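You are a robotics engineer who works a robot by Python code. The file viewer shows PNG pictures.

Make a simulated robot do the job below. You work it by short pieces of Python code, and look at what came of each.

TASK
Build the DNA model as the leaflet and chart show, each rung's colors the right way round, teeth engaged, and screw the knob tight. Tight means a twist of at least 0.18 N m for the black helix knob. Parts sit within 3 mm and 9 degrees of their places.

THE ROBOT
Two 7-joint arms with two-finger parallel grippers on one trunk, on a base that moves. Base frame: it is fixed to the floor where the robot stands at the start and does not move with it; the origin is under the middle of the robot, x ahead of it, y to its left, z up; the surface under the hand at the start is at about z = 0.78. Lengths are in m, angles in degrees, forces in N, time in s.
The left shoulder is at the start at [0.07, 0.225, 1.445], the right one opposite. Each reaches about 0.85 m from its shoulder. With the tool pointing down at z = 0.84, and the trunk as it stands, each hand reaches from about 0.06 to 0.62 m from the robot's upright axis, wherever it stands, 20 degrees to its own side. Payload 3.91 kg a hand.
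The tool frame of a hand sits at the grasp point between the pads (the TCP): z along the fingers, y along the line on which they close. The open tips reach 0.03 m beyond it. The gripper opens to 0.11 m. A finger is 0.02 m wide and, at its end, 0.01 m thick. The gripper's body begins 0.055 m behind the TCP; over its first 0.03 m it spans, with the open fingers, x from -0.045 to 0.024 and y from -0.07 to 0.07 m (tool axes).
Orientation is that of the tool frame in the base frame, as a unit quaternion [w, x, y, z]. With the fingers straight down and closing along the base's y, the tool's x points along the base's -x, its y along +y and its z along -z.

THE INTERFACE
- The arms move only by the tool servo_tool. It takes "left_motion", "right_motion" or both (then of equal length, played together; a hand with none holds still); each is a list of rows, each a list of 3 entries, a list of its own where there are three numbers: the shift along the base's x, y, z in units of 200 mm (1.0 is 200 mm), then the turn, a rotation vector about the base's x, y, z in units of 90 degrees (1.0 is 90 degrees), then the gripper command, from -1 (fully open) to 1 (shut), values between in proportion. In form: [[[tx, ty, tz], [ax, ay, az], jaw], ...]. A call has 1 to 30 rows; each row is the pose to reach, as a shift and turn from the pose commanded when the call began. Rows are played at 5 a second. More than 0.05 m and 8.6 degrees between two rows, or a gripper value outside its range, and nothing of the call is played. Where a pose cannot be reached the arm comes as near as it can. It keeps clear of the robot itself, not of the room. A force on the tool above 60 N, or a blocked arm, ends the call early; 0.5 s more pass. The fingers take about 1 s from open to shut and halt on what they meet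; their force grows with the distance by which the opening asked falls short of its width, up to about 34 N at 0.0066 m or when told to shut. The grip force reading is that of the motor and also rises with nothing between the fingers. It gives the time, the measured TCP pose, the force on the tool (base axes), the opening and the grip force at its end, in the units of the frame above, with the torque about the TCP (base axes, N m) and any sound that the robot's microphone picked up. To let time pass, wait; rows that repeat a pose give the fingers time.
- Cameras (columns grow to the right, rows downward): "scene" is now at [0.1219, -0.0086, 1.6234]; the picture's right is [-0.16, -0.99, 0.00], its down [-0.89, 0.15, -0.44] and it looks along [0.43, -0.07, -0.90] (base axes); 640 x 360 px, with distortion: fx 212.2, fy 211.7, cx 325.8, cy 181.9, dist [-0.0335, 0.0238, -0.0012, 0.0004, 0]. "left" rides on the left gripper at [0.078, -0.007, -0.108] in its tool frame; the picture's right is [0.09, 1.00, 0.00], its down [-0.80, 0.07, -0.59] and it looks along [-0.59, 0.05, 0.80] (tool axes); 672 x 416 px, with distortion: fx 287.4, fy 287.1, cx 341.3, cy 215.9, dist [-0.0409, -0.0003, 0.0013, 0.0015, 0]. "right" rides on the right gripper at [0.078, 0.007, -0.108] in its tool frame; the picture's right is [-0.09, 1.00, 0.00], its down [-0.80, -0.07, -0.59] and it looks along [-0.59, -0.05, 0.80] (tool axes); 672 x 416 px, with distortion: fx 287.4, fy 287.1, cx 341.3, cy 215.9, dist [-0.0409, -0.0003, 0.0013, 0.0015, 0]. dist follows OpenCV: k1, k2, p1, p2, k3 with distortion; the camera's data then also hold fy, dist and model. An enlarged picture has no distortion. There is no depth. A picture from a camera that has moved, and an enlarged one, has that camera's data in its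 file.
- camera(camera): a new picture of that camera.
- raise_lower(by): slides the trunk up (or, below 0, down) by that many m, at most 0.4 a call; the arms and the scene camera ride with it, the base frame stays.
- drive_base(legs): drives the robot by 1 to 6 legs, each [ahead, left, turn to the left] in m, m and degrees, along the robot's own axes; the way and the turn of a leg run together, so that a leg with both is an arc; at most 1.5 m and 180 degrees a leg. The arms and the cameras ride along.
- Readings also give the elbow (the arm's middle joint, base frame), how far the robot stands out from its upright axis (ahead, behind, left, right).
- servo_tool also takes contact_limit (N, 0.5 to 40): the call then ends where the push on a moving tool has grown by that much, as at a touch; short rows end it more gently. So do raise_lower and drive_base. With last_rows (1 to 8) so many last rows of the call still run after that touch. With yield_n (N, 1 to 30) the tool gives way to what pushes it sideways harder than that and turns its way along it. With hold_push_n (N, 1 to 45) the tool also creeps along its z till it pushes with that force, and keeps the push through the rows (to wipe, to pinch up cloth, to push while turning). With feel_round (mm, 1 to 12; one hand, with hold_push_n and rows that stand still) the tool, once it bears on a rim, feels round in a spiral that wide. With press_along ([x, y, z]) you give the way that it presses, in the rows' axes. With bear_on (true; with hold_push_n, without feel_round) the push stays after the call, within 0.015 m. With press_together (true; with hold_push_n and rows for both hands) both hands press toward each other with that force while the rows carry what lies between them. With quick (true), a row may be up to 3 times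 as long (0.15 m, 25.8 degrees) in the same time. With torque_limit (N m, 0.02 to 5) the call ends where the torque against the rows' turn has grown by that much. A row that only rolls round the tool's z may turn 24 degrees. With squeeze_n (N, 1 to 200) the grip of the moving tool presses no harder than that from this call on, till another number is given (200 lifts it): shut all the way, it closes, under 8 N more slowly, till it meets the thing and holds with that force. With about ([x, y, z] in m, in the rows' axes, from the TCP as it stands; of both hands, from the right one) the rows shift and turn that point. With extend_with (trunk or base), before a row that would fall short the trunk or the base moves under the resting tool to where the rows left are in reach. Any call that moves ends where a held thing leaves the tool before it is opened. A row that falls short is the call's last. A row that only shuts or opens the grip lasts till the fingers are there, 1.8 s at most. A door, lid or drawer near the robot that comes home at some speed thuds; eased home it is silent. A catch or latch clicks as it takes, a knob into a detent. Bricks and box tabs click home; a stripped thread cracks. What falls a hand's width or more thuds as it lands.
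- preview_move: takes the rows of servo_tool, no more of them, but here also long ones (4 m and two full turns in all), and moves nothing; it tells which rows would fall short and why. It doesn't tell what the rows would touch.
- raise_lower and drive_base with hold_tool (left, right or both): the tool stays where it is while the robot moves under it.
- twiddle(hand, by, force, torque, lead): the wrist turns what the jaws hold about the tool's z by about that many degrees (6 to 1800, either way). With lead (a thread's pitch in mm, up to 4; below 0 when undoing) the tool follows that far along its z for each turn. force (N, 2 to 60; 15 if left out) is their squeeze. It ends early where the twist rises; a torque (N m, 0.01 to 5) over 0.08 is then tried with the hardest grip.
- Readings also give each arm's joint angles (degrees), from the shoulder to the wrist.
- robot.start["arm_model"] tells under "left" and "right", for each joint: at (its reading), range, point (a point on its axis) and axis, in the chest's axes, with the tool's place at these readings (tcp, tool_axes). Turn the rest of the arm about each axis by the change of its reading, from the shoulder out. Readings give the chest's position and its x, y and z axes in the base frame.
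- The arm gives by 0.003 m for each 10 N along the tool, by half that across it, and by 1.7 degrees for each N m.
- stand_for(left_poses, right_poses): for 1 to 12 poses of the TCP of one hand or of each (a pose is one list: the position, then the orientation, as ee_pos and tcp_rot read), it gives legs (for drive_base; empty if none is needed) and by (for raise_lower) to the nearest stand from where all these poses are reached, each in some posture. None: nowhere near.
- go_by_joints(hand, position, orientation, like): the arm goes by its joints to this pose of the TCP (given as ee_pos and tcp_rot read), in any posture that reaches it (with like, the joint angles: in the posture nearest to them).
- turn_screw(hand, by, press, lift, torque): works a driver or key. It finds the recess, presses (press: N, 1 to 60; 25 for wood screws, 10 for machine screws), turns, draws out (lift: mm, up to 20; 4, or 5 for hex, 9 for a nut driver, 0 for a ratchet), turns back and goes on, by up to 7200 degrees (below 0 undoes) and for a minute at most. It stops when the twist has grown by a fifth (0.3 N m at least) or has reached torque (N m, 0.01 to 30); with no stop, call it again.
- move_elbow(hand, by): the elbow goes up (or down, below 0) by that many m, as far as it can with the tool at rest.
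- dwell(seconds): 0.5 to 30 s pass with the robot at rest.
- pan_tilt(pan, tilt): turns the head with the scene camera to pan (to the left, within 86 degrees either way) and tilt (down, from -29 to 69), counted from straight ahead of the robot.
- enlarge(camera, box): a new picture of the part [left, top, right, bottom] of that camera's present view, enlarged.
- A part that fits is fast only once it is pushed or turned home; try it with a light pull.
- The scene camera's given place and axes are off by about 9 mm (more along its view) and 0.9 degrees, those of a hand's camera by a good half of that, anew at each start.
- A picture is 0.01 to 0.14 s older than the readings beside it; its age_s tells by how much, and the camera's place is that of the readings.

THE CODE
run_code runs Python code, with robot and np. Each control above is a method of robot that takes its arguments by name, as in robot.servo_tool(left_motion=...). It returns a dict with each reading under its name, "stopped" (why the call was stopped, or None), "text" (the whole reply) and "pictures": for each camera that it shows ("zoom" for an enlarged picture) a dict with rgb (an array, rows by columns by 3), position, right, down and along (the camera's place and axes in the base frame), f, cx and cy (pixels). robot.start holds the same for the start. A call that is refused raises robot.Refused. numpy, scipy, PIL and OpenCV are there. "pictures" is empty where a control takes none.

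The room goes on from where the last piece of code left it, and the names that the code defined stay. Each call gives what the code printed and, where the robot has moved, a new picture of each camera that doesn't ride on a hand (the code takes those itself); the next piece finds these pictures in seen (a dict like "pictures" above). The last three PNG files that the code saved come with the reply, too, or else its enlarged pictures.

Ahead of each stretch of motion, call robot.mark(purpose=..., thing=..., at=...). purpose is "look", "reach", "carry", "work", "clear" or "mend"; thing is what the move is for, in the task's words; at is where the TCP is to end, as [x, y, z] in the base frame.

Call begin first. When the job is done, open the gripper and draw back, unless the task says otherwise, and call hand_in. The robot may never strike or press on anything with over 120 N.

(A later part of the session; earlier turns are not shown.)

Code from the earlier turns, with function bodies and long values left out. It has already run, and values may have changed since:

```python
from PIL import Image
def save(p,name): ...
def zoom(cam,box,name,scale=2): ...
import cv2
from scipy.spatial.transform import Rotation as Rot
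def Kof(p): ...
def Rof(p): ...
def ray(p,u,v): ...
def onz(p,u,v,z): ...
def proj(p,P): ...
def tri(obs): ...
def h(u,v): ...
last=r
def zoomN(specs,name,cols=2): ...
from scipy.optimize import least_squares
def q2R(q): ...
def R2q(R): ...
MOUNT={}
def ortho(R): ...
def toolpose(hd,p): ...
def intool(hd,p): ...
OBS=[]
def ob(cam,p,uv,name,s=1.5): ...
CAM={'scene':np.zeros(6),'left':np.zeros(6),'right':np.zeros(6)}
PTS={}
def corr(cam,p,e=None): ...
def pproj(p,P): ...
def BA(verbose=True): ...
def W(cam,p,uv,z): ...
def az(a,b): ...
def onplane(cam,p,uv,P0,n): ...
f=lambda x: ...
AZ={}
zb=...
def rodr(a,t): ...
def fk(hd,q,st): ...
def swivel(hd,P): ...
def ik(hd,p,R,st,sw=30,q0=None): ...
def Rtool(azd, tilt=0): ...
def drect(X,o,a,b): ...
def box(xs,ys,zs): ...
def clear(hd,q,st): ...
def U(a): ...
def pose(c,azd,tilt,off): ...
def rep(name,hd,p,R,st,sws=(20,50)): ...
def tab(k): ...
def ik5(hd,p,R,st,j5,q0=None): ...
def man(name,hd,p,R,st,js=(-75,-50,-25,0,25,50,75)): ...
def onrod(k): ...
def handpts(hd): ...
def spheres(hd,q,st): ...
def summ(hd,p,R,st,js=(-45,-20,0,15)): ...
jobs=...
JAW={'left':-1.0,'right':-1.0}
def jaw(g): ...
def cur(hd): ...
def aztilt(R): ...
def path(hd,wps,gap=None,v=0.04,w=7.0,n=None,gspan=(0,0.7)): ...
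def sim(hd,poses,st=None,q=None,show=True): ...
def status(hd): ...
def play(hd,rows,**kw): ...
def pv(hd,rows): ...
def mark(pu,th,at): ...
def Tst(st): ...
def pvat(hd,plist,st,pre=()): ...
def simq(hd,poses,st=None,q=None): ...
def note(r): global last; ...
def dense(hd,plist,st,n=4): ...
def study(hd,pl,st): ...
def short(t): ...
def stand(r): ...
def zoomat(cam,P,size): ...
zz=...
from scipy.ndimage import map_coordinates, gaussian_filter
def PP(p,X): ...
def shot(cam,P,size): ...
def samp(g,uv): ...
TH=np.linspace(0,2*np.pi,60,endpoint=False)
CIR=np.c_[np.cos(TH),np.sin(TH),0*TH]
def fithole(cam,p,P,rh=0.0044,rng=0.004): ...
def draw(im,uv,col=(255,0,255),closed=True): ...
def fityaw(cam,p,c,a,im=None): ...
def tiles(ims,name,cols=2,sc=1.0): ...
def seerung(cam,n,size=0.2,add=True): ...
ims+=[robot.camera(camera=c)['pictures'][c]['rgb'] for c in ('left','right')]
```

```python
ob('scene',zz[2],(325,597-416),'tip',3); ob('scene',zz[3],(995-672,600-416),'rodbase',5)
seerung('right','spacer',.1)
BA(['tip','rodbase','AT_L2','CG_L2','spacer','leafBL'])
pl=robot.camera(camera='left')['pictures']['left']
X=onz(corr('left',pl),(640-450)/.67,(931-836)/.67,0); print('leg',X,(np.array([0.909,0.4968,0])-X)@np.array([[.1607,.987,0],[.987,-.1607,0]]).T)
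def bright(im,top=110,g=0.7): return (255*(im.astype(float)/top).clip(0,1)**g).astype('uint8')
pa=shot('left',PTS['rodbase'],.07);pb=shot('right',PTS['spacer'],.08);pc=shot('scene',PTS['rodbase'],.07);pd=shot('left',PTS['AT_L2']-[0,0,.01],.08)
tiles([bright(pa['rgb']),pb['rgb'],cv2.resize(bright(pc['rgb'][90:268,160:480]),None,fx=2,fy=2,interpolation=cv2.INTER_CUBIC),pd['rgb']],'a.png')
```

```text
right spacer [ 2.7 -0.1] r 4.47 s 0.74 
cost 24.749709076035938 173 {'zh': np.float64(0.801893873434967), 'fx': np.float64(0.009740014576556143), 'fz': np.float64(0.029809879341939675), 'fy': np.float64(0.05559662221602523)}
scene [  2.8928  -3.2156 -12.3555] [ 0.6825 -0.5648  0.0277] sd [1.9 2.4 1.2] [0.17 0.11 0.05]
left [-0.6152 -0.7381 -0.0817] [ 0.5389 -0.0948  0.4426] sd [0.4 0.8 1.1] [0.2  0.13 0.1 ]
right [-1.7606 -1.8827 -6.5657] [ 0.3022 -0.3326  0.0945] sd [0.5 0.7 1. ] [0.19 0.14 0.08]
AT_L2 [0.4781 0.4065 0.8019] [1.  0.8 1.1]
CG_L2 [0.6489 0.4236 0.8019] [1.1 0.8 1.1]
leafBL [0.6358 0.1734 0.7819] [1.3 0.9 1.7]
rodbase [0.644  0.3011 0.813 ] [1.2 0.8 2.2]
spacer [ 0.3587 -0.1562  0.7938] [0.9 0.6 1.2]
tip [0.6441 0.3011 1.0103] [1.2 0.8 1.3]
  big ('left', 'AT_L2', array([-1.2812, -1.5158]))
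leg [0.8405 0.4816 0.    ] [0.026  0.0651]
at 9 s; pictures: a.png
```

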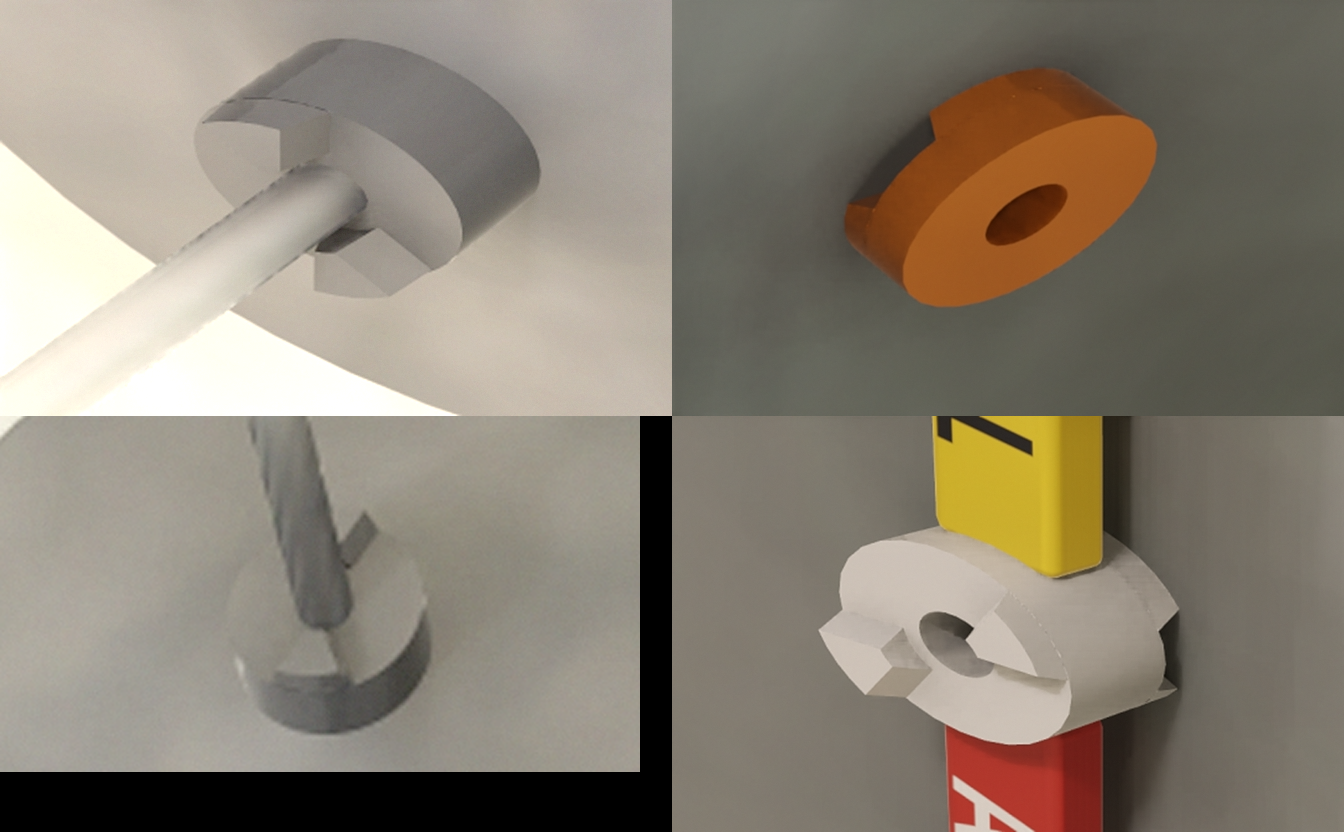

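```python
def oncyl(q,uv,c,r,far=False):
    d=ray(q,*uv);o=q['position'];a=d[:2]@d[:2];b=2*d[:2]@(o-c)[:2];cc=(o-c)[:2]@(o-c)[:2]-r*r;D=max(b*b-4*a*cc,0)
    X=o+d*(-b+(1 if far else -1)*np.sqrt(D))/(2*a); return round(az(c,X),1),round((X[2]-c[2])*1000,1)
def circ3(q,uvs,z):
    P=np.array([onz(q,*uv,z) for uv in uvs]); s=least_squares(lambda x:np.linalg.norm(P[:,:2]-x[:2],axis=1)-x[2],[*P[:,:2].mean(0),.014]); return np.r_[s.x[:2],z],s.x[2],np.abs(s.fun).max()
q=corr('left',pd); o=np.array([672,416]); c=fithole('left',pd,PTS['AT_L2'])[0]
print('hub',circ3(q,np.array([(840,588),(852,553),(892,540),(1071,712),(1052,738),(1018,744),(950,729)])-o,c[2]),c)
T=[onz(q,*(np.array(uv)-o),c[2]+.0045) for uv in ((1000,610),(1036,675),(865,694),(819,630))]; print('rung teeth',az(T[2],T[0]),az(T[3],T[1]),np.mean(T,0)-c)
print('notch',[oncyl(q,np.array(uv)-o,c,.014) for uv in ((1178,608),(1177,690),(1159,633),(1159,686))])
print('arm',[(onplane('left',pd,np.array(uv)-o,c+U(55.3)*.007,U(55.3))-c)[2] for uv in ((1057,480),(1102,480))],(onplane('left',pd,(934-672,480-416),c-U(55.3)*.007,U(55.3))-c)[2])
q=corr('left',pa); c,r_,e=circ3(q,[(195,145),(203,180),(230,210),(461,228),(450,190),(400,140),(455,255),(330,111)],PTS['rodbase'][2]); print('boss',c,r_,e)
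T=[onz(q,*uv,c[2]+.0045) for uv in ((201,122),(280,128),(388,296),(314,289))]; print('base teeth',az(T[0],T[2]),az(T[1],T[3]),np.mean(T,0)-c)
ob('left',pa,pproj(q,c),'boss',2)
q=corr('right',zb[0]); c,r_,e=circ3(q,[(229,272),(243,240),(290,195),(345,165),(498,195),(485,225),(458,247),(238,297)],PTS['rodbase'][2]); print('boss',c,r_,e); ob('right',zb[0],pproj(q,c),'boss',2)
T=[onz(q,*uv,c[2]+.0045) for uv in ((442,176),(510,178),(351,334),(285,329))]; print('base teeth',az(T[0],T[2]),az(T[1],T[3]))
q=corr('right',pb); c=fithole('right',pb,PTS['spacer'])[0]; print('spacer',circ3(q,np.array([(1156,140),(1125,114),(1040,137),(945,200),(903,275),(940,306),(1050,272),(1130,200)])-[672,0],c[2]),c,[oncyl(q,np.array(uv)-[672,0],c,.014) for uv in ((930,111),(849,204),(936,141),(875,206))])
```

```text
hub (array([0.4778, 0.4064, 0.8019]), np.float64(0.013968298165515985), np.float64(0.0002848084914487854)) [0.4776 0.4064 0.8019]
rung teeth 109.06552759017218 72.71692531002519 [-0.0001  0.0003  0.0045]
notch [(np.float64(84.4), np.float64(-21.7)), (np.float64(24.3), np.float64(-22.1)), (np.float64(74.8), np.float64(-16.8)), (np.float64(39.0), np.float64(-16.6))]
arm [np.float64(-0.007726026419182408), np.float64(-0.015377150520461513)] -0.006760129763895839
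boss [0.641  0.3015 0.813 ] 0.014322989002599228 0.0007336799444584569
base teeth 7.541482087962729 330.90230543191166 [-0.      0.0001  0.0045]
boss [0.6418 0.3005 0.813 ] 0.014061712032392908 0.0003743516592021271
base teeth 7.689594488045664 330.4223689928893
spacer (array([ 0.359 , -0.1562,  0.7938]), np.float64(0.013867640144053303), np.float64(0.00041403125037156943)) [ 0.3589 -0.1562  0.7938] [(np.float64(201.3), np.float64(-14.0)), (np.float64(259.2), np.float64(-13.7)), (np.float64(209.8), np.float64(-8.8)), (np.float64(250.2), np.float64(-9.0))]
at 9 s; pictures: none, as the robot has not moved
```

```python
GZ=0.024; TILT=17; OFF=0.031; ZT=0.780
AZ.update(AT_L2=145.2,CG_L2=170.0,AT_L1=160.8,CG_L1=235.3,CG_R1=174.1,AT_R1=154.8,CG_R2=239.1)
def tab(k): return np.r_[PTS[k][:2],PTS[k][2]-0.011]
def onrod(k): return np.r_[PTS['tip'][:2],0.823+0.022*(k-1)]
def wp(c,a,t=None,o=None): 
    t=TILT if t is None else t; o=OFF if o is None else o
    return (pose(c,a,t,o)[0],a,t)
Z=lambda z:np.array([0,0,z])
rows,poses=path('left',[([0.47,0.56,0.93],158,11),wp(tab('AT_L2')+Z(.05),145.2)],gap=0.045)
sim('left',poses)
if pv('left',rows):
    mark('reach','A-T rung 1',wp(tab('AT_L2'),145.2)[0]); play('left',rows); print(poses[-1][0])
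    pl=robot.camera(camera='left')['pictures']['left']; print(toolpose('left',pl)[0])
    tiles([pl['rgb'],seerung('left','AT_L2',.16)],'a.png')
```

```text
sim left 12 err0 [ -9 -17  27  90  -7 -65 -50] {'chart': (43, 'hand', 11)}
preview: every row is in reach
left [0.4443 0.4255 0.8649] az 145.6 tilt 17.0 roll -0.2 gap 0.0452 gf 0.2 F [-0.3, -0.1, -0.2] M [0.03, -0.02, 0.01] q [-13  -3  18  90 -27 -62 -18] {'chart': (38, 'hand')}
[0.4469 0.4282 0.8639]
[0.4443 0.4229 0.8649]
left AT_L2 [ 0.2 -3. ] r 4.42 s 0.69 az 145.5 lat -0.3 w 15.0 n13
at 13 s; pictures: scene, a.png
```

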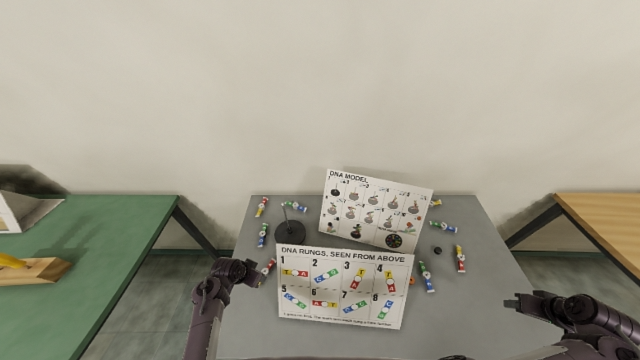

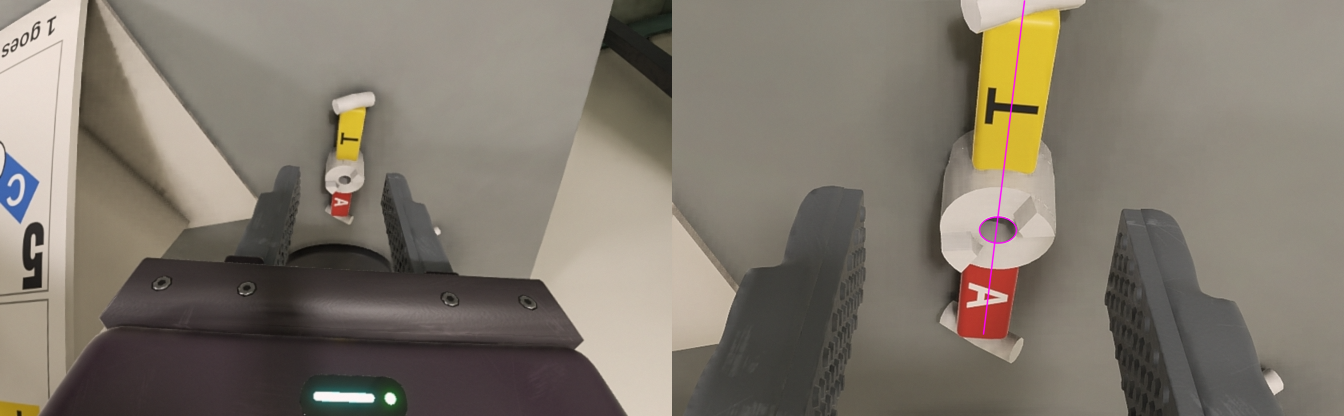

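```python
print(toolpose('left',pd)[0],toolpose('right',pb)[0])
print(last['robot x, y, heading'],last['chest position'],last['chest axes'],last['right_ee_pos'],last['time'])
note(robot.dwell(seconds=0.5)); status('left');status('right')
print(last['robot x, y, heading'],last['chest position'],last['chest axes'],last['time'])
for hd in ('left','right'):
    p=robot.camera(camera=hd)['pictures'][hd]; t,R=toolpose(hd,p); print(hd,t,aztilt(R),cur(hd)[1].T@(p['position']-cur(hd)[0]),p['age_s'])
print(robot.camera(camera='scene')['pictures']['scene']['position'],zz[0]['position'])
```

```text
[0.4994 0.7463 1.0232] [ 0.1943 -0.377   0.9514]
[0.0074, 0.2338, -9.1] [0.0091, 0.2289, 1.4452] [[0.9876, -0.1567, -0.002], [0.1567, 0.9876, 0.0008], [0.0018, -0.0011, 1.0]] [0.1935, -0.3775, 0.95] 12.9
left_mean force : [0.06, 0.05, 0.09]
right_mean force : [-0.11, 0.1, 0.0]
left [0.4441 0.4254 0.8648] az 145.6 tilt 16.9 roll -0.1 gap 0.0452 gf 0.1 F [-0.1, 0.1, 0.0] M [-0.01, 0.01, 0.0] q [-14  -3  18  90 -27 -62 -18] {'chart': (38, 'hand')}
right [ 0.1934 -0.3775  0.95  ] az 152.1 tilt 16.0 roll 0.3 gap 0.0458 gf 0.0 F [-0.1, -0.1, 0.0] M [0.01, -0.02, 0.02] q [  6  -2  78  91 -44 -79 -16] {}
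[0.0074, 0.2338, -9.1] [0.0091, 0.2289, 1.4452] [[0.9876, -0.1567, -0.002], [0.1567, 0.9876, 0.0008], [0.0018, -0.0011, 1.0]] 13.4
left [0.4441 0.4229 0.8648] (np.float64(145.3612957166714), np.float64(16.87675574357675)) [ 0.0778 -0.0084 -0.1093] 0.112
right [ 0.1933 -0.3786  0.9494] (np.float64(151.96381863602974), np.float64(15.959828196586331)) [ 0.0778  0.0068 -0.1088] 0.117
[0.1448 0.2073 1.6454] [0.1462 0.2102 1.6449]
at 13 s; pictures: scene
```

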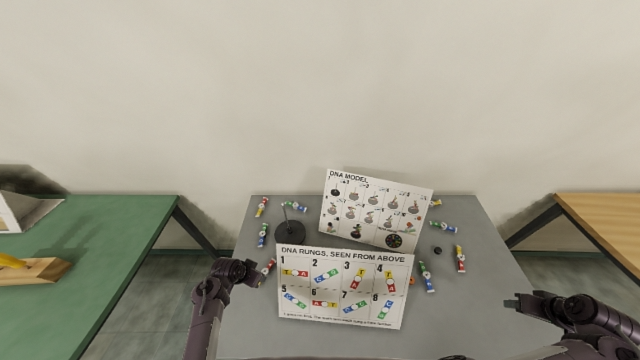

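```python
def Rfull(a,t,roll):
    return Rot.from_rotvec(-U(a)*np.radians(roll)).as_matrix()@Rtool(a,t)
print(np.degrees(np.arcsin(Rfull(150,16,1)[2,1])))
EP={'left':[(np.array(robot.start['left_ee_pos']),ortho(q2R(robot.start['left_tcp_rot']))),(np.array([0.5001,0.7483,1.0245]),Rfull(170.9,-0.1,0)),cur('left')],
    'right':[(np.array(robot.start['right_ee_pos']),ortho(q2R(robot.start['right_tcp_rot']))),(np.array([0.1945,-0.3756,0.9516]),Rfull(152.1,16.1,0.2))]}
def withpose(hd,p,t,R):
    q=dict(p); Rm,pm=MOUNT[hd]; q['raw']=p.get('raw',(p['position'],Rof(p))); q['position']=t+R@pm; q['right'],q['down'],q['along']=Rm@R.T; return q
OBS_raw=list(OBS); keep=(dict(CAM),dict(PTS))
BA(['tip','AT_L2','boss'])
OBS_ee=[]
for cam,p,u,v,n,s in OBS_raw:
    if cam!='scene':
        t=toolpose(cam,p)[0]; e=min(EP[cam],key=lambda e:np.linalg.norm(e[0]-t)); p=withpose(cam,p,*e)
    OBS_ee.append((cam,p,u,v,n,s))
OBS[:]=OBS_ee
BA(['tip','AT_L2','boss'])
```

```text
1.0000000000000018
cost 29.30987335069426 179 {'zh': np.float64(0.8029220226402521), 'fx': np.float64(0.009809315582830729), 'fz': np.float64(0.030123039092350177), 'fy': np.float64(0.05602587279312735)}
scene [  2.4115  -2.7703 -12.6383] [ 0.6951 -0.4934  0.0176] sd [1.9 2.3 1.1] [0.16 0.11 0.05]
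left [ 0.0898 -0.4521 -1.0648] [ 0.6615 -0.3014  0.3425] sd [0.4 0.7 1. ] [0.17 0.11 0.09]
right [-1.4574 -1.9146 -7.6126] [ 0.3087 -0.4317  0.1025] sd [0.5 0.7 0.9] [0.17 0.13 0.07]
AT_L2 [0.477  0.4047 0.803 ] [0.8 0.5 0.9]
boss [0.6406 0.299  0.8139] [0.9 0.9 1.1]
tip [0.6433 0.3003 1.0112] [1.1 0.8 1.1]
  big ('left', 'AT_L2', array([-2.2191, -1.7102]))
cost 16.380632380230015 179 {'zh': np.float64(0.8008985233712219), 'fx': np.float64(0.00963591846794932), 'fz': np.float64(0.029695972720999685), 'fy': np.float64(0.05497025867732955)}
scene [  3.8158  -2.1402 -10.6483] [ 0.7889 -0.5897  0.065 ] sd [1.9 2.3 1.1] [0.15 0.11 0.05]
left [ 0.8293 -0.5827  1.5233] [ 0.6151 -0.5378  0.2639] sd [0.4 0.7 0.9] [0.16 0.11 0.08]
right [-1.4385 -2.6468 -4.6233] [ 0.1006 -0.4294  0.0814] sd [0.5 0.7 0.8] [0.17 0.13 0.07]
AT_L2 [0.4796 0.4054 0.8008] [0.7 0.4 0.9]
boss [0.6437 0.2997 0.812 ] [0.8 0.9 1.1]
tip [0.645  0.3    1.0105] [1.  0.7 1.1]
at 13 s; pictures: none, as the robot has not moved
```

```python
def shot(cam,P,size):
    c,b=zoomat(cam,P,size); p=robot.enlarge(camera=c,box=[float(x) for x in b])['pictures']['zoom']
    return p if cam=='scene' else withpose(cam,p,*cur(cam))
def full(cam): return robot.camera(camera=cam)['pictures'][cam]['rgb']
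def locate(hd,n,size=.16):
    p=shot(hd,PTS[n]-Z(.005),size); im=p['rgb'].copy(); c,r,uv,s=fithole(hd,p,PTS[n]); draw(im,PP(corr(hd,p),c+CIR*r)); c2,a,w,k=fityaw(hd,p,c-Z(.011),AZ[n],im)
    print('locate',n,c,np.round((c-PTS[n])[:2]*1000,1),'r %.2f s %.2f az %.1f lat %.1f'%(r*1000,s,a,(c2-c)@U(a+90)*1000)); return c-Z(.011),a,im
def go(hd,wps,check=True,kw={},**k):
    rows,poses=path(hd,wps,**k)
    if check:
        sim(hd,poses)
        if not pv(hd,rows): raise RuntimeError('not in reach')
    r=play(hd,rows,**kw); print('  miss mm',np.round((cur(hd)[0]-poses[-1][0])*1000,1)); return r
c,a,im=locate('left','AT_L2')
go('left',[wp(c,a)],v=0.015)
tiles([full('left'),seerung('left','AT_L2',.12)],'a.png')
t,R=cur('left'); print('hub centre in tool',R.T@(tab('AT_L2')-t),'wanted',Rtool(a,TILT).T@(c-wp(c,a)[0]))
```

```text
locate AT_L2 [0.4794 0.4054 0.8008] [-0.2  0. ] r 4.43 s 0.69 az 145.5 lat -0.3
sim left 6 err0 [-10   0  15  77 -22 -53 -21] {'chart': (40, 'hand', 0)}
preview: every row is in reach
left [0.4494 0.4283 0.8138] az 145.2 tilt 17.1 roll 0.1 gap 0.0452 gf 0.0 F [-0.5, 0.2, 0.1] M [0.02, 0.0, -0.02] q [-10   0  15  78 -23 -53 -20] {'chart': (48, 'hand')}
  miss mm [1.3 1.4 1. ]
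left AT_L2 [ 0.4 -1.8] r 4.43 s 0.77 az 145.7 lat -0.5 w 15.1 n10
hub centre in tool [-0.0292 -0.0016  0.034 ] wanted [-0.0296  0.      0.0331]
at 15 s; pictures: scene, a.png
```

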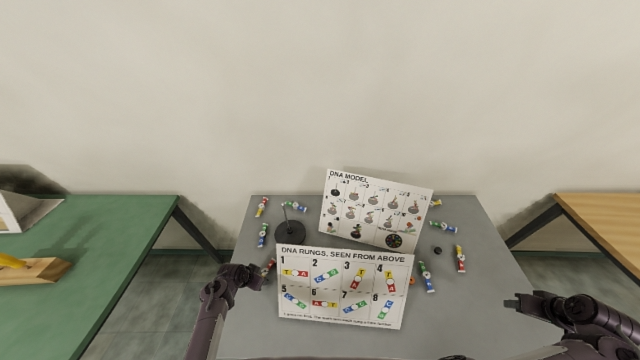

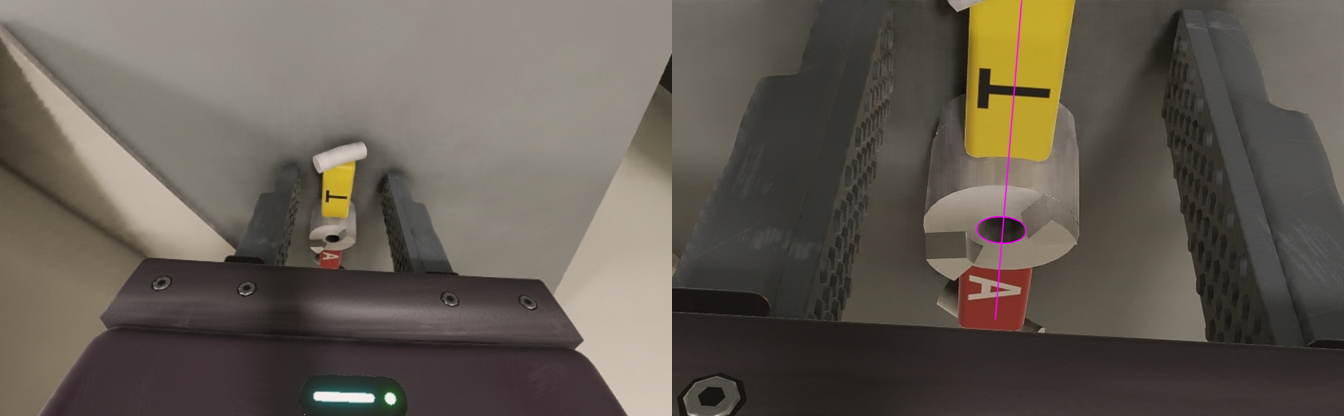

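```python
print(last['chest position'],last['chest axes'],last['right_ee_pos'],last['time'],last['left_joint angles'])
p=robot.camera(camera='left')['pictures']['left']; print(toolpose('left',p)[0])
note(robot.dwell(seconds=0.5)); status('left')
print(last['chest position'],last['chest axes'],last['right_ee_pos'],last['time'],last['left_joint angles'])
p=robot.camera(camera='left')['pictures']['left']; t,R=toolpose('left',p); print(t,aztilt(R),np.degrees(R[2,1]))
c,a,im=locate('left','AT_L2')
def fkw(hd,r=None):
    r=last if r is None else r; t,R,_,_=fk(hd,np.array(r[hd+'_joint angles']),(0,0,0,0)); C=np.array(r['chest axes']).T; return C@t+r['chest position'],C@R
print('fk',fkw('left')[0],fkw('left',robot.start)[0]-robot.start['left_ee_pos'],fkw('right')[0]-last['right_ee_pos'],fkw('right',robot.start)[0]-robot.start['right_ee_pos'])
for n in ('CG_L2','CG_R1'): seerung('scene',n,.2,add=False)
```

```text
[0.0091, 0.229, 1.4452] [[0.9876, -0.1567, -0.002], [0.1567, 0.9876, 0.0007], [0.0018, -0.001, 1.0]] [0.1933, -0.3774, 0.9501] 14.9 [-9.7, 0.0, 15.0, 77.6, -22.7, -52.7, -20.3]
[0.4502 0.428  0.8123]
left_mean force : [-0.04, 0.07, -0.42]
right_mean force : [-0.17, 0.08, 0.41]
left [0.4494 0.4286 0.8137] az 145.2 tilt 17.1 roll 0.1 gap 0.0452 gf 0.0 F [-0.5, 0.8, -0.7] M [0.02, -0.01, -0.01] q [-10   0  15  78 -23 -53 -20] {'chart': (48, 'hand')}
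[0.0092, 0.229, 1.4452] [[0.9876, -0.1567, -0.002], [0.1567, 0.9876, 0.0007], [0.0019, -0.001, 1.0]] [0.1934, -0.3774, 0.95] 15.4 [-9.7, 0.0, 15.0, 77.6, -22.7, -52.7, -20.3]
[0.4502 0.4282 0.8122] (np.float64(145.09198219661207), np.float64(16.989858070054076)) -0.1536682033016182
locate AT_L2 [0.48   0.4034 0.8008] [ 0.4 -2. ] r 4.37 s 0.77 az 145.6 lat -0.5
fk [0.4478 0.4281 0.8149] [-0.0048 -0.0015  0.0022] [-0.002  -0.0014  0.0005] [-0.0043 -0.0008  0.0011]
scene CG_L2 [ 0.1 -0.2] r 4.33 s 0.78 az 170.4 lat 0.1 w 14.4 n10
scene CG_R1 [-0.1  0.1] r 4.30 s 0.82 az 174.4 lat -0.8 w 15.4 n10
at 15 s; pictures: scene, 262_zoom.png, 264_zoom.png, 266_zoom.png
```

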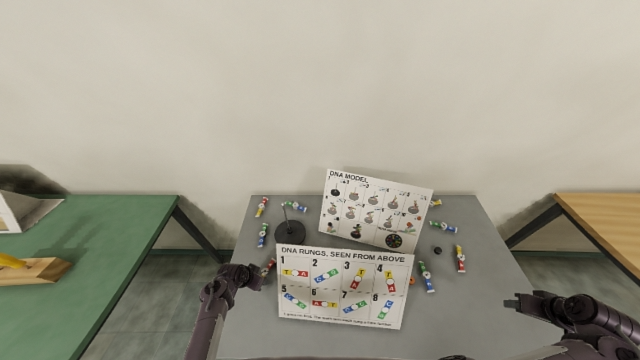

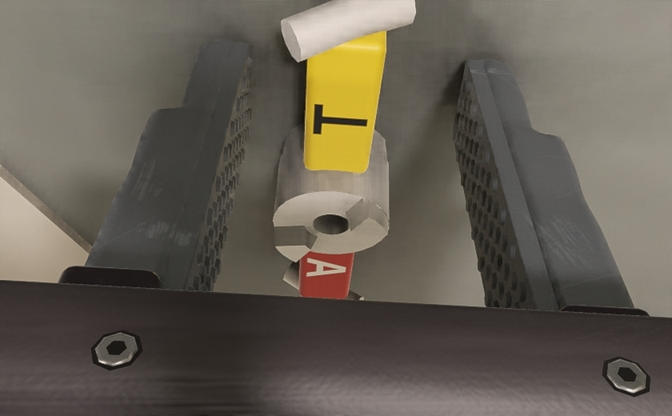

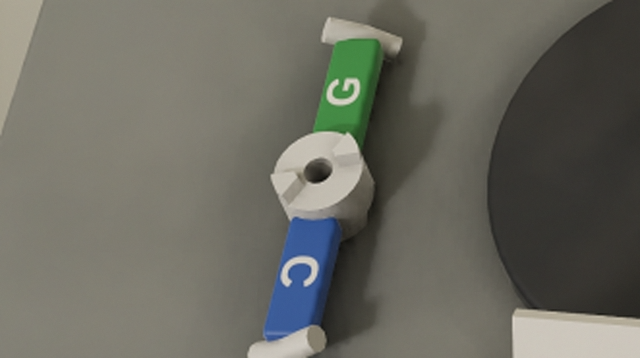

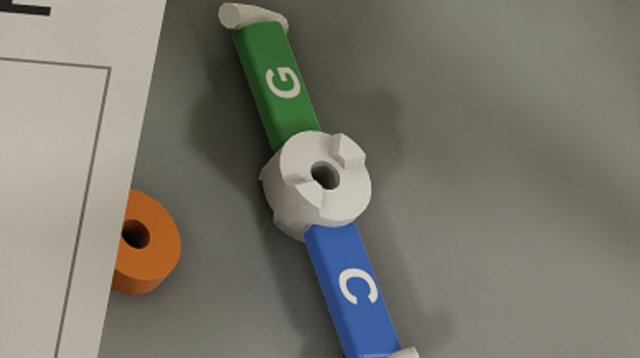

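```python
PEND={'left':np.zeros(3),'right':np.zeros(3)}
def chestT(r): return ortho(np.array(r['chest axes']).T),np.array(r['chest position'])
def play(hd,rows,**kw):
    C0,c0=chestT(last); tr0=last['trunk travel left (down, up)'][1]
    r=note(robot.servo_tool(**{hd+'_motion':rows},**kw)); JAW[hd]=rows[-1][2]; status(hd)
    C1,c1=chestT(r); t=cur(hd)[0]; d=C0@C1.T@(t-c1)+c0-t; d[2]=0; PEND[hd]=d if np.linalg.norm(d)>0.0004 else np.zeros(3)
    print('  chest',r['chest position'],'pending',np.round(PEND[hd]*1000,1)); return r
def row(d,rv=(0,0,0),j=1.0): return [[float(x)/0.2 for x in d],[float(x)/90 for x in rv],float(j)]
def grip(hd,d,dyaw=0,**kw):
    j0=JAW[hd]; rv=np.array([0,0,dyaw])
    return play(hd,[row(d*.6,rv*.6,j0+.04),row(d,rv,j0+.15),row(d,rv,min(1,j0+.3)),row(d,rv,min(1,j0+.45)),row(d,rv,1)],**kw)
d=wp(c,a)[0]-cur('left')[0]; d[2]=0; d+=-U(a)*0.0007*0; print(d)
grip('left',d,0.3)
def inhand(hd,guess,size=.07):
    """hole's place in the tool frame, on the level plane through guess"""
    t,R=cur(hd); P=t+R@guess; p=shot(hd,P,size); im=p['rgb'].copy(); c,r,uv,s=fithole(hd,p,P); draw(im,PP(corr(hd,p),c+CIR*r)); x=R.T@(c-t)
    print('in hand',x*1000,'r %.2f s %.2f'%(r*1000,s)); return x,im
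def nominal(t=None,o=None):
    t=TILT if t is None else t; o=OFF if o is None else o; p,R=pose([0,0,0],0,t,o); return R.T@(Z(.011)-p)
print(nominal()*1000)
H1,im=inhand('left',nominal()); tiles([full('left'),im],'a.png')
```

```text
[-0.0008 -0.0037  0.    ]
left_mean force : [0.05, -0.05, 0.09]
right_mean force : [0.1, -0.27, -0.03]
left [0.4501 0.4245 0.813 ] az 145.3 tilt 17.2 roll 0.3 gap 0.0138 gf 33.8 F [0.2, 0.3, -0.3] M [-0.01, 0.01, -0.03] q [-10   0  14  78 -22 -52 -20] {'chart': (44, 'hand')}
  chest [0.0092, 0.229, 1.4452] pending [0. 0. 0.]
[-32.8615   0.      22.5442]
in hand [-32.023    0.283   22.2856] r 4.50 s 0.76
at 17 s; pictures: scene, a.png
```

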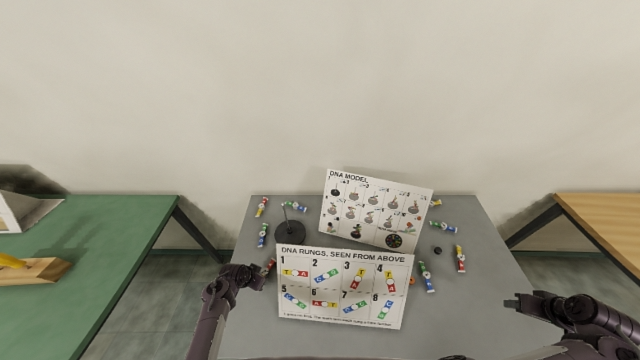

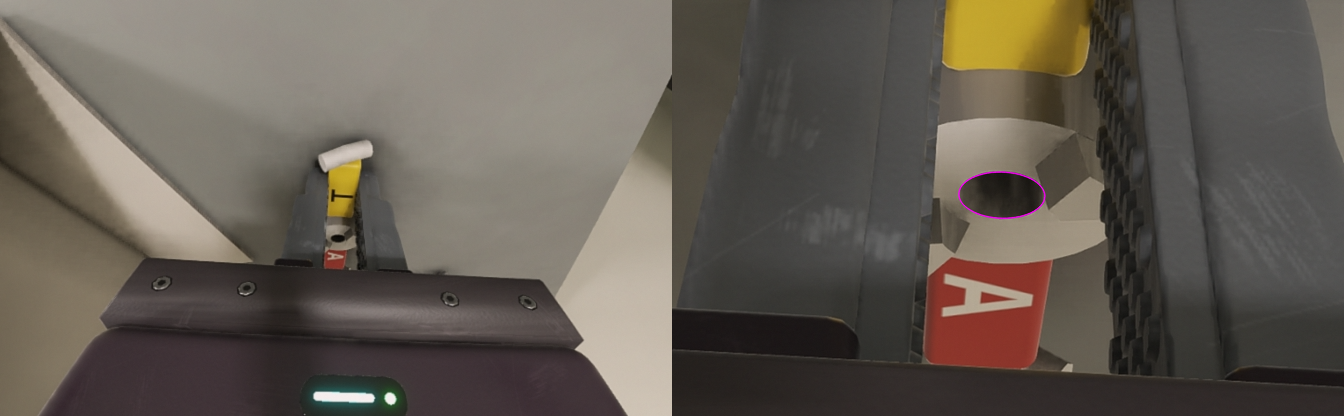

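```python
def heldclear(poses,H,tilt):
    worst=(9,0)
    for i,(t,R) in enumerate(poses):
        a,_=aztilt(R); c=t+R@H-Z(.011); X=np.array([c+s*U(a) for s in np.linspace(-.05,.05,11)]); T=PTS['tip']
        dh=np.linalg.norm(X[:,:2]-T[:2],axis=1).min()-0.02; dz=c[2]-.012-T[2]; worst=min(worst,(max(dh,dz),i))
    print('held vs rod mm',round(worst[0]*1000),'row',worst[1])
def over(H,a,ztop,t=None,xy=None):
    t=TILT if t is None else t; xy=PTS['tip'][:2] if xy is None else xy
    return (np.r_[xy,ztop]-Rtool(a,t)@H,a,t)
t=cur('left')[0]
wps=[(t+[0,.005,.05],143,17.2),([.55,.47,.96],112,17.2),([.64,.41,1.055],86,17.2),over(H1,79,1.043,17.2)]
rows,poses=path('left',wps); heldclear(poses,H1,17)
mark('carry','A-T rung 1',over(H1,79,0.834)[0])
go('left',wps)
Hn,im=inhand('left',H1)
ps=shot('scene',PTS['tip']+Z(.01),.12)
tiles([full('left'),im,ps['rgb'],shot('left',PTS['tip']-Z(.13),.2)['rgb']],'a.png')
```

```text
held vs rod mm 10 row 13
sim left 14 err0 [ 46  -2  29  45 -60 -96 -51] {'chart': (45, 'hand', 0)}
preview: every row is in reach
left [0.6482 0.3389 1.0545] az 79.2 tilt 16.8 roll -0.2 gap 0.0138 gf 34.1 F [-0.6, 0.0, 0.7] M [0.06, 0.02, 0.01] q [ 44  -4  31  49 -62 -99 -50] {}
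  chest [0.0114, 0.2274, 1.4446] pending [-1.6  1.4  0. ]
  miss mm [-3.6  2.3 -0.3]
in hand [-31.8967   0.2125  22.2476] r 4.46 s 0.71
at 21 s; pictures: scene, a.png
```

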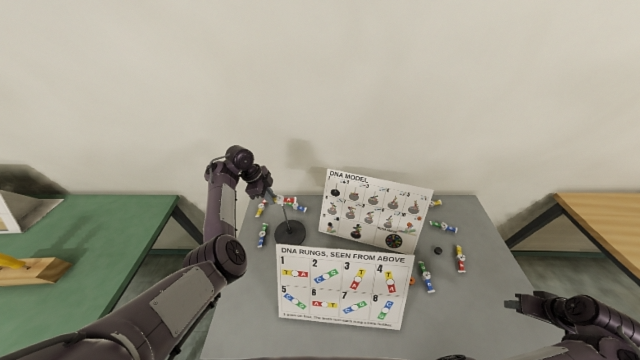

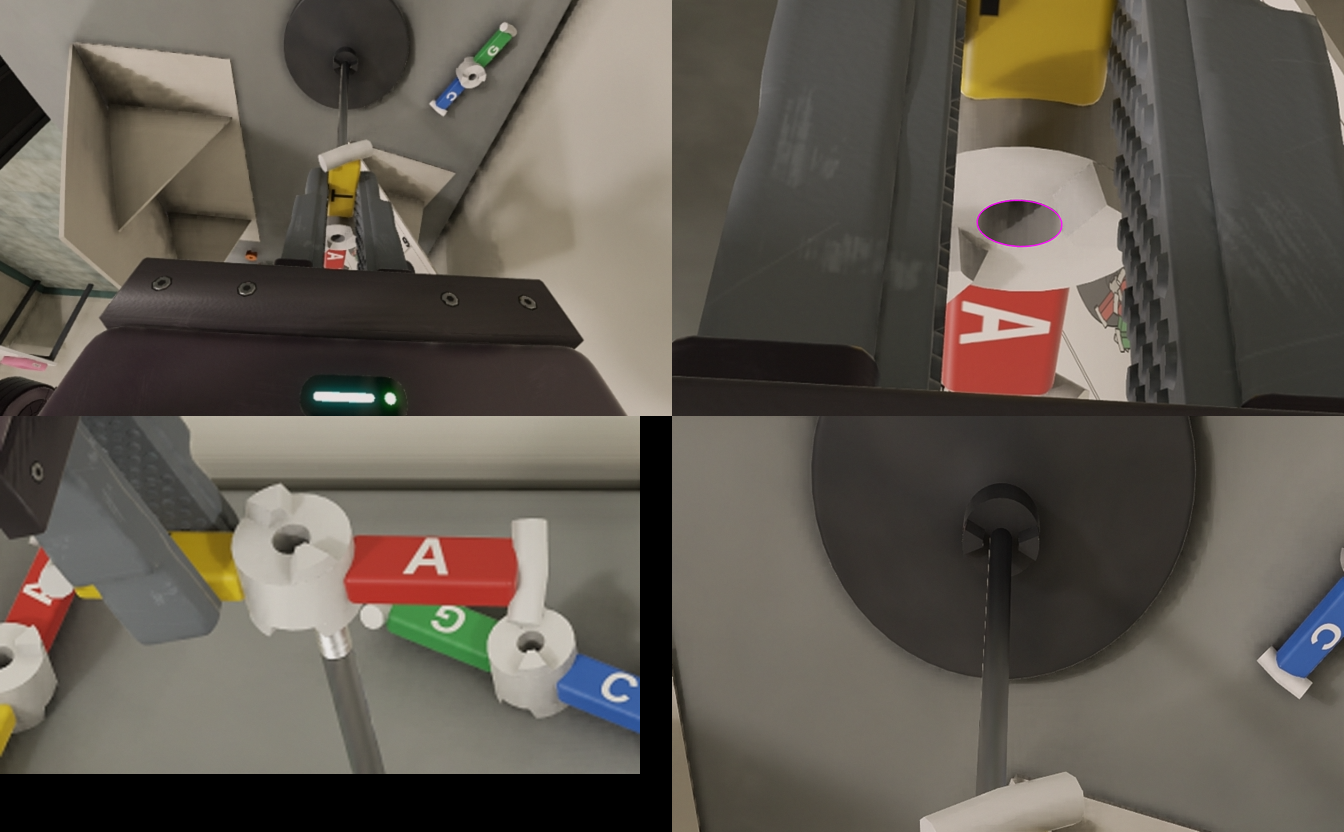

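```python
def fitrod(cam,p,z0,z1,im=None,zref=1.02,slopes=np.arange(-0.012,0.0121,0.002),rng=0.007):
    q=corr(cam,p); g=gaussian_filter(np.log(p['rgb'].astype(float).mean(2)+8),0.8); T=np.r_[PTS['tip'][:2],0]
    d=T-q['position']; d[2]=0; d/=np.linalg.norm(d); n=np.array([-d[1],d[0],0]); zs=np.linspace(z0,z1,60); tt=np.arange(-0.015,0.01501,0.00005)
    M=samp(g,PP(q,T+zs[:,None,None]*Z(1)+tt[None,:,None]*n)); G=np.sqrt(np.abs(np.gradient(M,axis=1))); best=(-1,)
    zm=zs.mean()
    for s in slopes:
        pr=np.mean([np.interp(tt+s*(z-zm),tt,G[i]) for i,z in enumerate(zs)],0)
        for k in range(70,85):
            sc=pr[:-2*k]*pr[2*k:]; c=tt[k:-k]; sc=np.where(np.abs(c)<rng,sc,0); i=sc.argmax(); best=max(best,(sc[i],c[i],s,k*0.00005,np.median(pr)**2))
    sc,c,s,r,bg=best
    if im is not None:
        for e in (-r,r): draw(im,PP(q,np.array([T+Z(z)+(c+s*(z-zm)+e)*n for z in (z0,z1)])),(0,255,0),False)
    return n,T+(c+s*(zref-zm))*n,T+c*n,s,r,sc/bg
def align(hd,H,zlow=0.83,cams=None,hide=0.095,ztop=0.985):
    t,R=cur(hd); P=t+R@H; A=[];b=[];ims=[]
    for cam in cams or (hd,'scene'):
        z1=min(ztop,P[2]-hide) if cam==hd else ztop
        pr=shot(cam,np.r_[PTS['tip'][:2],(zlow+z1)/2+(0.01 if cam==hd else 0.02)],max(0.12,(z1-zlow)*1.5+0.03)); im=pr['rgb'].copy(); n,X,X0,s,r,ql=fitrod(cam,pr,zlow,z1,im)
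        ph=shot(cam,P,.08); ih=ph['rgb'].copy(); c,rh,uv,sh=fithole(cam,ph,P,rng=0.005); draw(ih,PP(corr(cam,ph),c+CIR*rh))
        X=(X+X0)/2; A.append(n[:2]); b.append((X-c)@n); ims+=[im,ih]
        print('%s n=%s rod-model %.1f slope %.3f r %.2f q %.1f | hole-reading %s r %.2f s %.2f | need %.2f'%(cam,np.round(n[:2],2),(X-PTS['tip'])@n*1000,s,r*1000,ql,np.round((c-P)[:2]*1000,1),rh*1000,sh,b[-1]*1000))
    A=np.array(A);b=np.array(b); prior=(PTS['tip']-P)[:2]
    d=np.linalg.lstsq(np.vstack([A/0.25,np.eye(2)/1.5]),np.r_[b/0.25,prior/1.5],rcond=None)[0]
    print('shift needed mm',np.round(d*1000,2),'by readings',np.round(prior*1000,1),'pending',np.round(PEND[hd]*1000,1)); return np.r_[d,0],ims
d,ims=align('left',Hn); tiles(ims,'a.png',sc=0.7)
```

```text
left n=[ 0.99 -0.12] rod-model -3.9 slope 0.002 r 3.80 q 35.6 | hole-reading [-0.  0.] r 4.45 s 0.69 | need -0.07
scene n=[-0.19  0.98] rod-model -0.1 slope -0.002 r 3.80 q 44.2 | hole-reading [4.4 1. ] r 4.40 s 0.56 | need -3.31
shift needed mm [-0.36 -3.4 ] by readings [ 3.5 -2.5] pending [-1.6  1.4  0. ]
at 21 s; pictures: a.png
```

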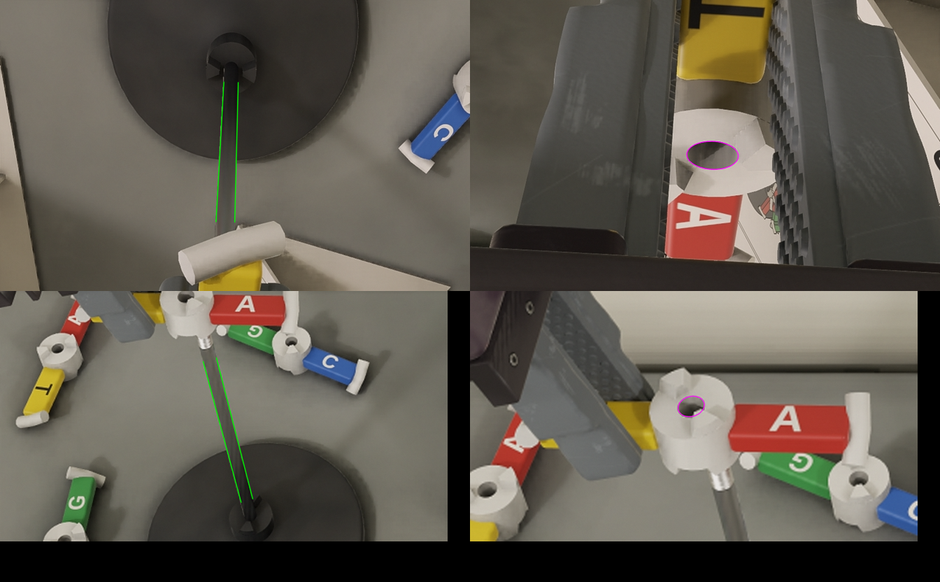

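```python
def nudge(hd,d,rv=(0,0,0),n=2,**kw):
    d=np.array(d,float)-PEND[hd]; rv=np.array(rv,float)
    return play(hd,[row(d*(i+1)/n,rv*(i+1)/n,JAW[hd]) for i in range(n)],**kw)
def fixrot(hd,a,t): return np.degrees(Rot.from_matrix(Rtool(a,t)@cur(hd)[1].T).as_rotvec())
nudge('left',d-Z(.005))
d,ims=align('left',Hn); tiles(ims[2:],'a.png')
```

```text
left [0.6513 0.3335 1.0507] az 79.2 tilt 16.9 roll -0.4 gap 0.0138 gf 33.5 F [0.4, 0.1, -1.1] M [-0.01, -0.04, -0.02] q [ 44  -3  29  47 -60 -97 -50] {}
  chest [0.0116, 0.2274, 1.4446] pending [0. 0. 0.]
left n=[ 0.99 -0.15] rod-model -2.4 slope 0.004 r 3.80 q 34.9 | hole-reading [-0.  0.] r 4.45 s 0.69 | need -2.37
scene n=[-0.19  0.98] rod-model -0.1 slope -0.002 r 3.85 q 43.7 | hole-reading [1.5 0. ] r 4.40 s 0.57 | need 2.96
shift needed mm [-1.93  2.66] by readings [0.5 2.9] pending [0. 0. 0.]
at 22 s; pictures: scene, a.png
```

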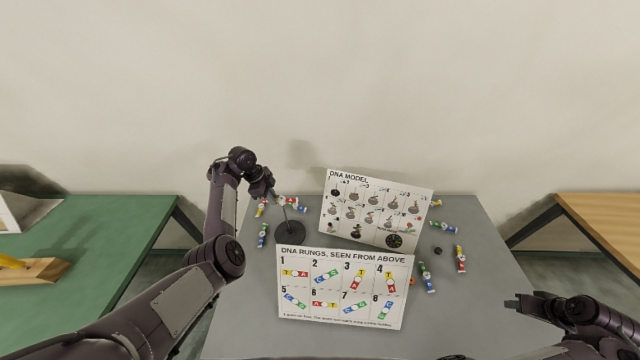

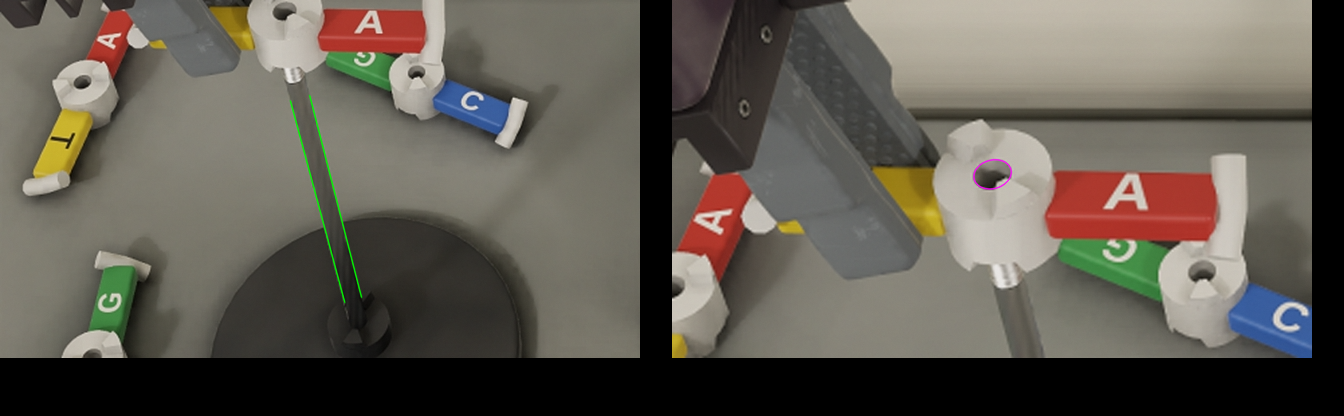

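```python
def play(hd,rows,**kw):
    r=note(robot.servo_tool(**{hd+'_motion':rows},**kw)); JAW[hd]=rows[-1][2]; status(hd); print('  chest',r['chest position'],'t',r['time']); return r
PEND={'left':np.zeros(3),'right':np.zeros(3)}
nudge('left',d-Z(.002))
d,ims=align('left',Hn); tiles(ims[2:],'a.png')
```

```text
left [0.6496 0.3336 1.0486] az 79.2 tilt 16.8 roll -0.2 gap 0.0138 gf 33.7 F [0.8, -0.3, 0.3] M [0.01, 0.0, -0.03] q [ 44  -3  29  48 -61 -97 -50] {}
  chest [0.0115, 0.2275, 1.4446] t 22.4
left n=[ 0.99 -0.13] rod-model -2.7 slope 0.002 r 3.80 q 36.1 | hole-reading [-0.  0.] r 4.45 s 0.68 | need -0.90
scene n=[-0.19  0.98] rod-model -0.0 slope -0.002 r 3.85 q 43.0 | hole-reading [2.4 1.1] r 4.38 s 0.58 | need 1.69
shift needed mm [-0.6   1.65] by readings [2.1 2.8] pending [0. 0. 0.]
at 22 s; pictures: scene, a.png
```

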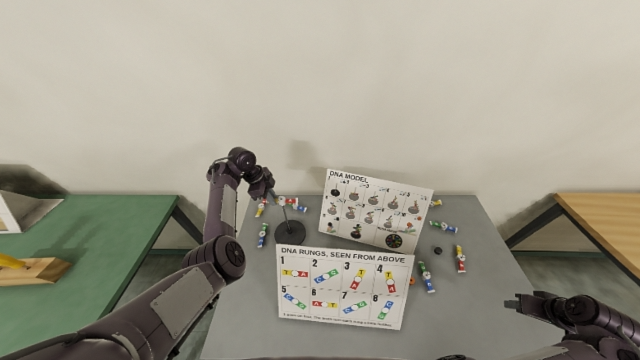

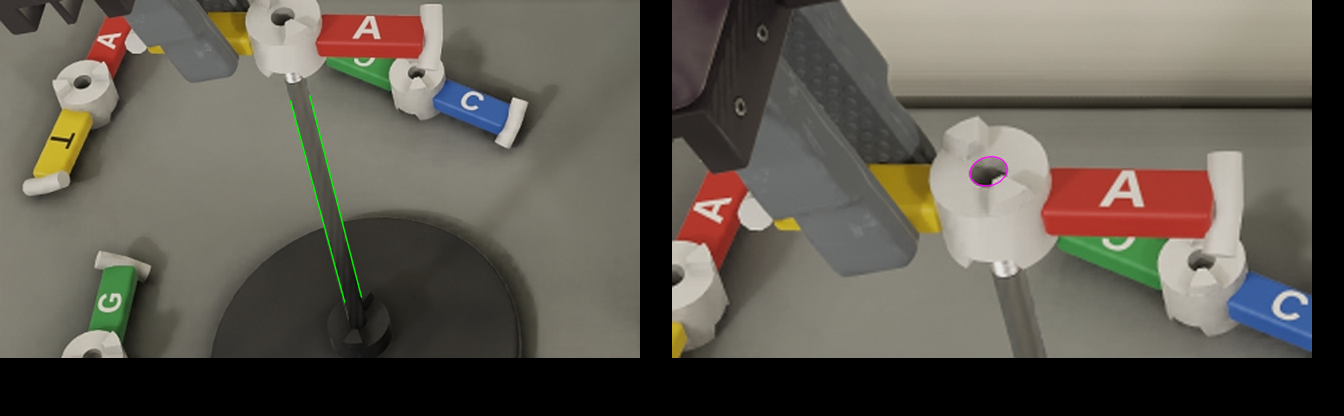

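```python
note(robot.dwell(seconds=0.5)); status('left')
d,ims=align('left',Hn); tiles(ims[3:],'a.png',1,0.5)
```

```text
left_mean force : [0.16, -0.58, -0.27]
right_mean force : [0.18, -0.11, 0.11]
left [0.6496 0.3334 1.0485] az 79.2 tilt 16.8 roll -0.2 gap 0.0138 gf 34.1 F [-0.3, 0.1, 0.4] M [0.0, 0.02, 0.03] q [ 44  -3  29  48 -61 -97 -50] {}
left n=[ 0.99 -0.13] rod-model -2.3 slope 0.002 r 3.80 q 36.9 | hole-reading [-0.  0.] r 4.45 s 0.68 | need -0.57
scene n=[-0.19  0.98] rod-model -0.1 slope -0.002 r 3.80 q 43.3 | hole-reading [1.8 1. ] r 4.39 s 0.57 | need 1.84
shift needed mm [-0.25  1.87] by readings [2.1 3. ] pending [0. 0. 0.]
at 23 s; pictures: scene, a.png
```

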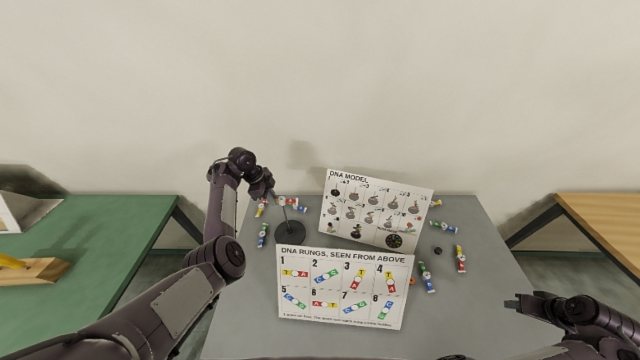

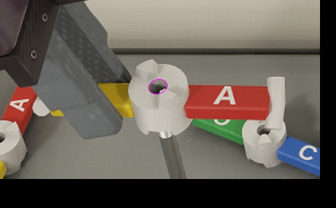

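```python
def sink(hd,d,dz,lim=3.0,step=0.004,rv=(0,0,0),first=0.001):
    d=np.array(d,float); n=int(np.ceil((dz-first)/step)); rv=np.array(rv,float)
    rows=[row(d-Z(first),rv,JAW[hd])]+[row(d-Z(first+(dz-first)*(i+1)/n),rv,JAW[hd]) for i in range(n)]
    t=robot.preview_move(**{hd+'_motion':rows})['text']
    if not t.startswith('every'): print(t); raise RuntimeError('reach')
    return play(hd,rows,contact_limit=lim)
sink('left',[-0.00025,0.0017,0],0.028)
def peek(hd,H,name='a.png',s2=.12):
    t,R=cur(hd); P=t+R@H; print('hub top by reading',P)
    tiles([shot(hd,P,.07)['rgb'],shot('scene',P,s2)['rgb']],name,sc=0.75)
peek('left',Hn)
```

```text
left [0.6487 0.335  1.02  ] az 79.2 tilt 16.8 roll -0.2 gap 0.0138 gf 33.4 F [-0.1, 0.3, 0.2] M [-0.02, 0.03, -0.02] q [ 43   0  23  44 -57 -89 -52] {}
  chest [0.0115, 0.2276, 1.4446] t 24.9
hub top by reading [0.642  0.2986 1.0079]
at 25 s; pictures: scene, a.png
```

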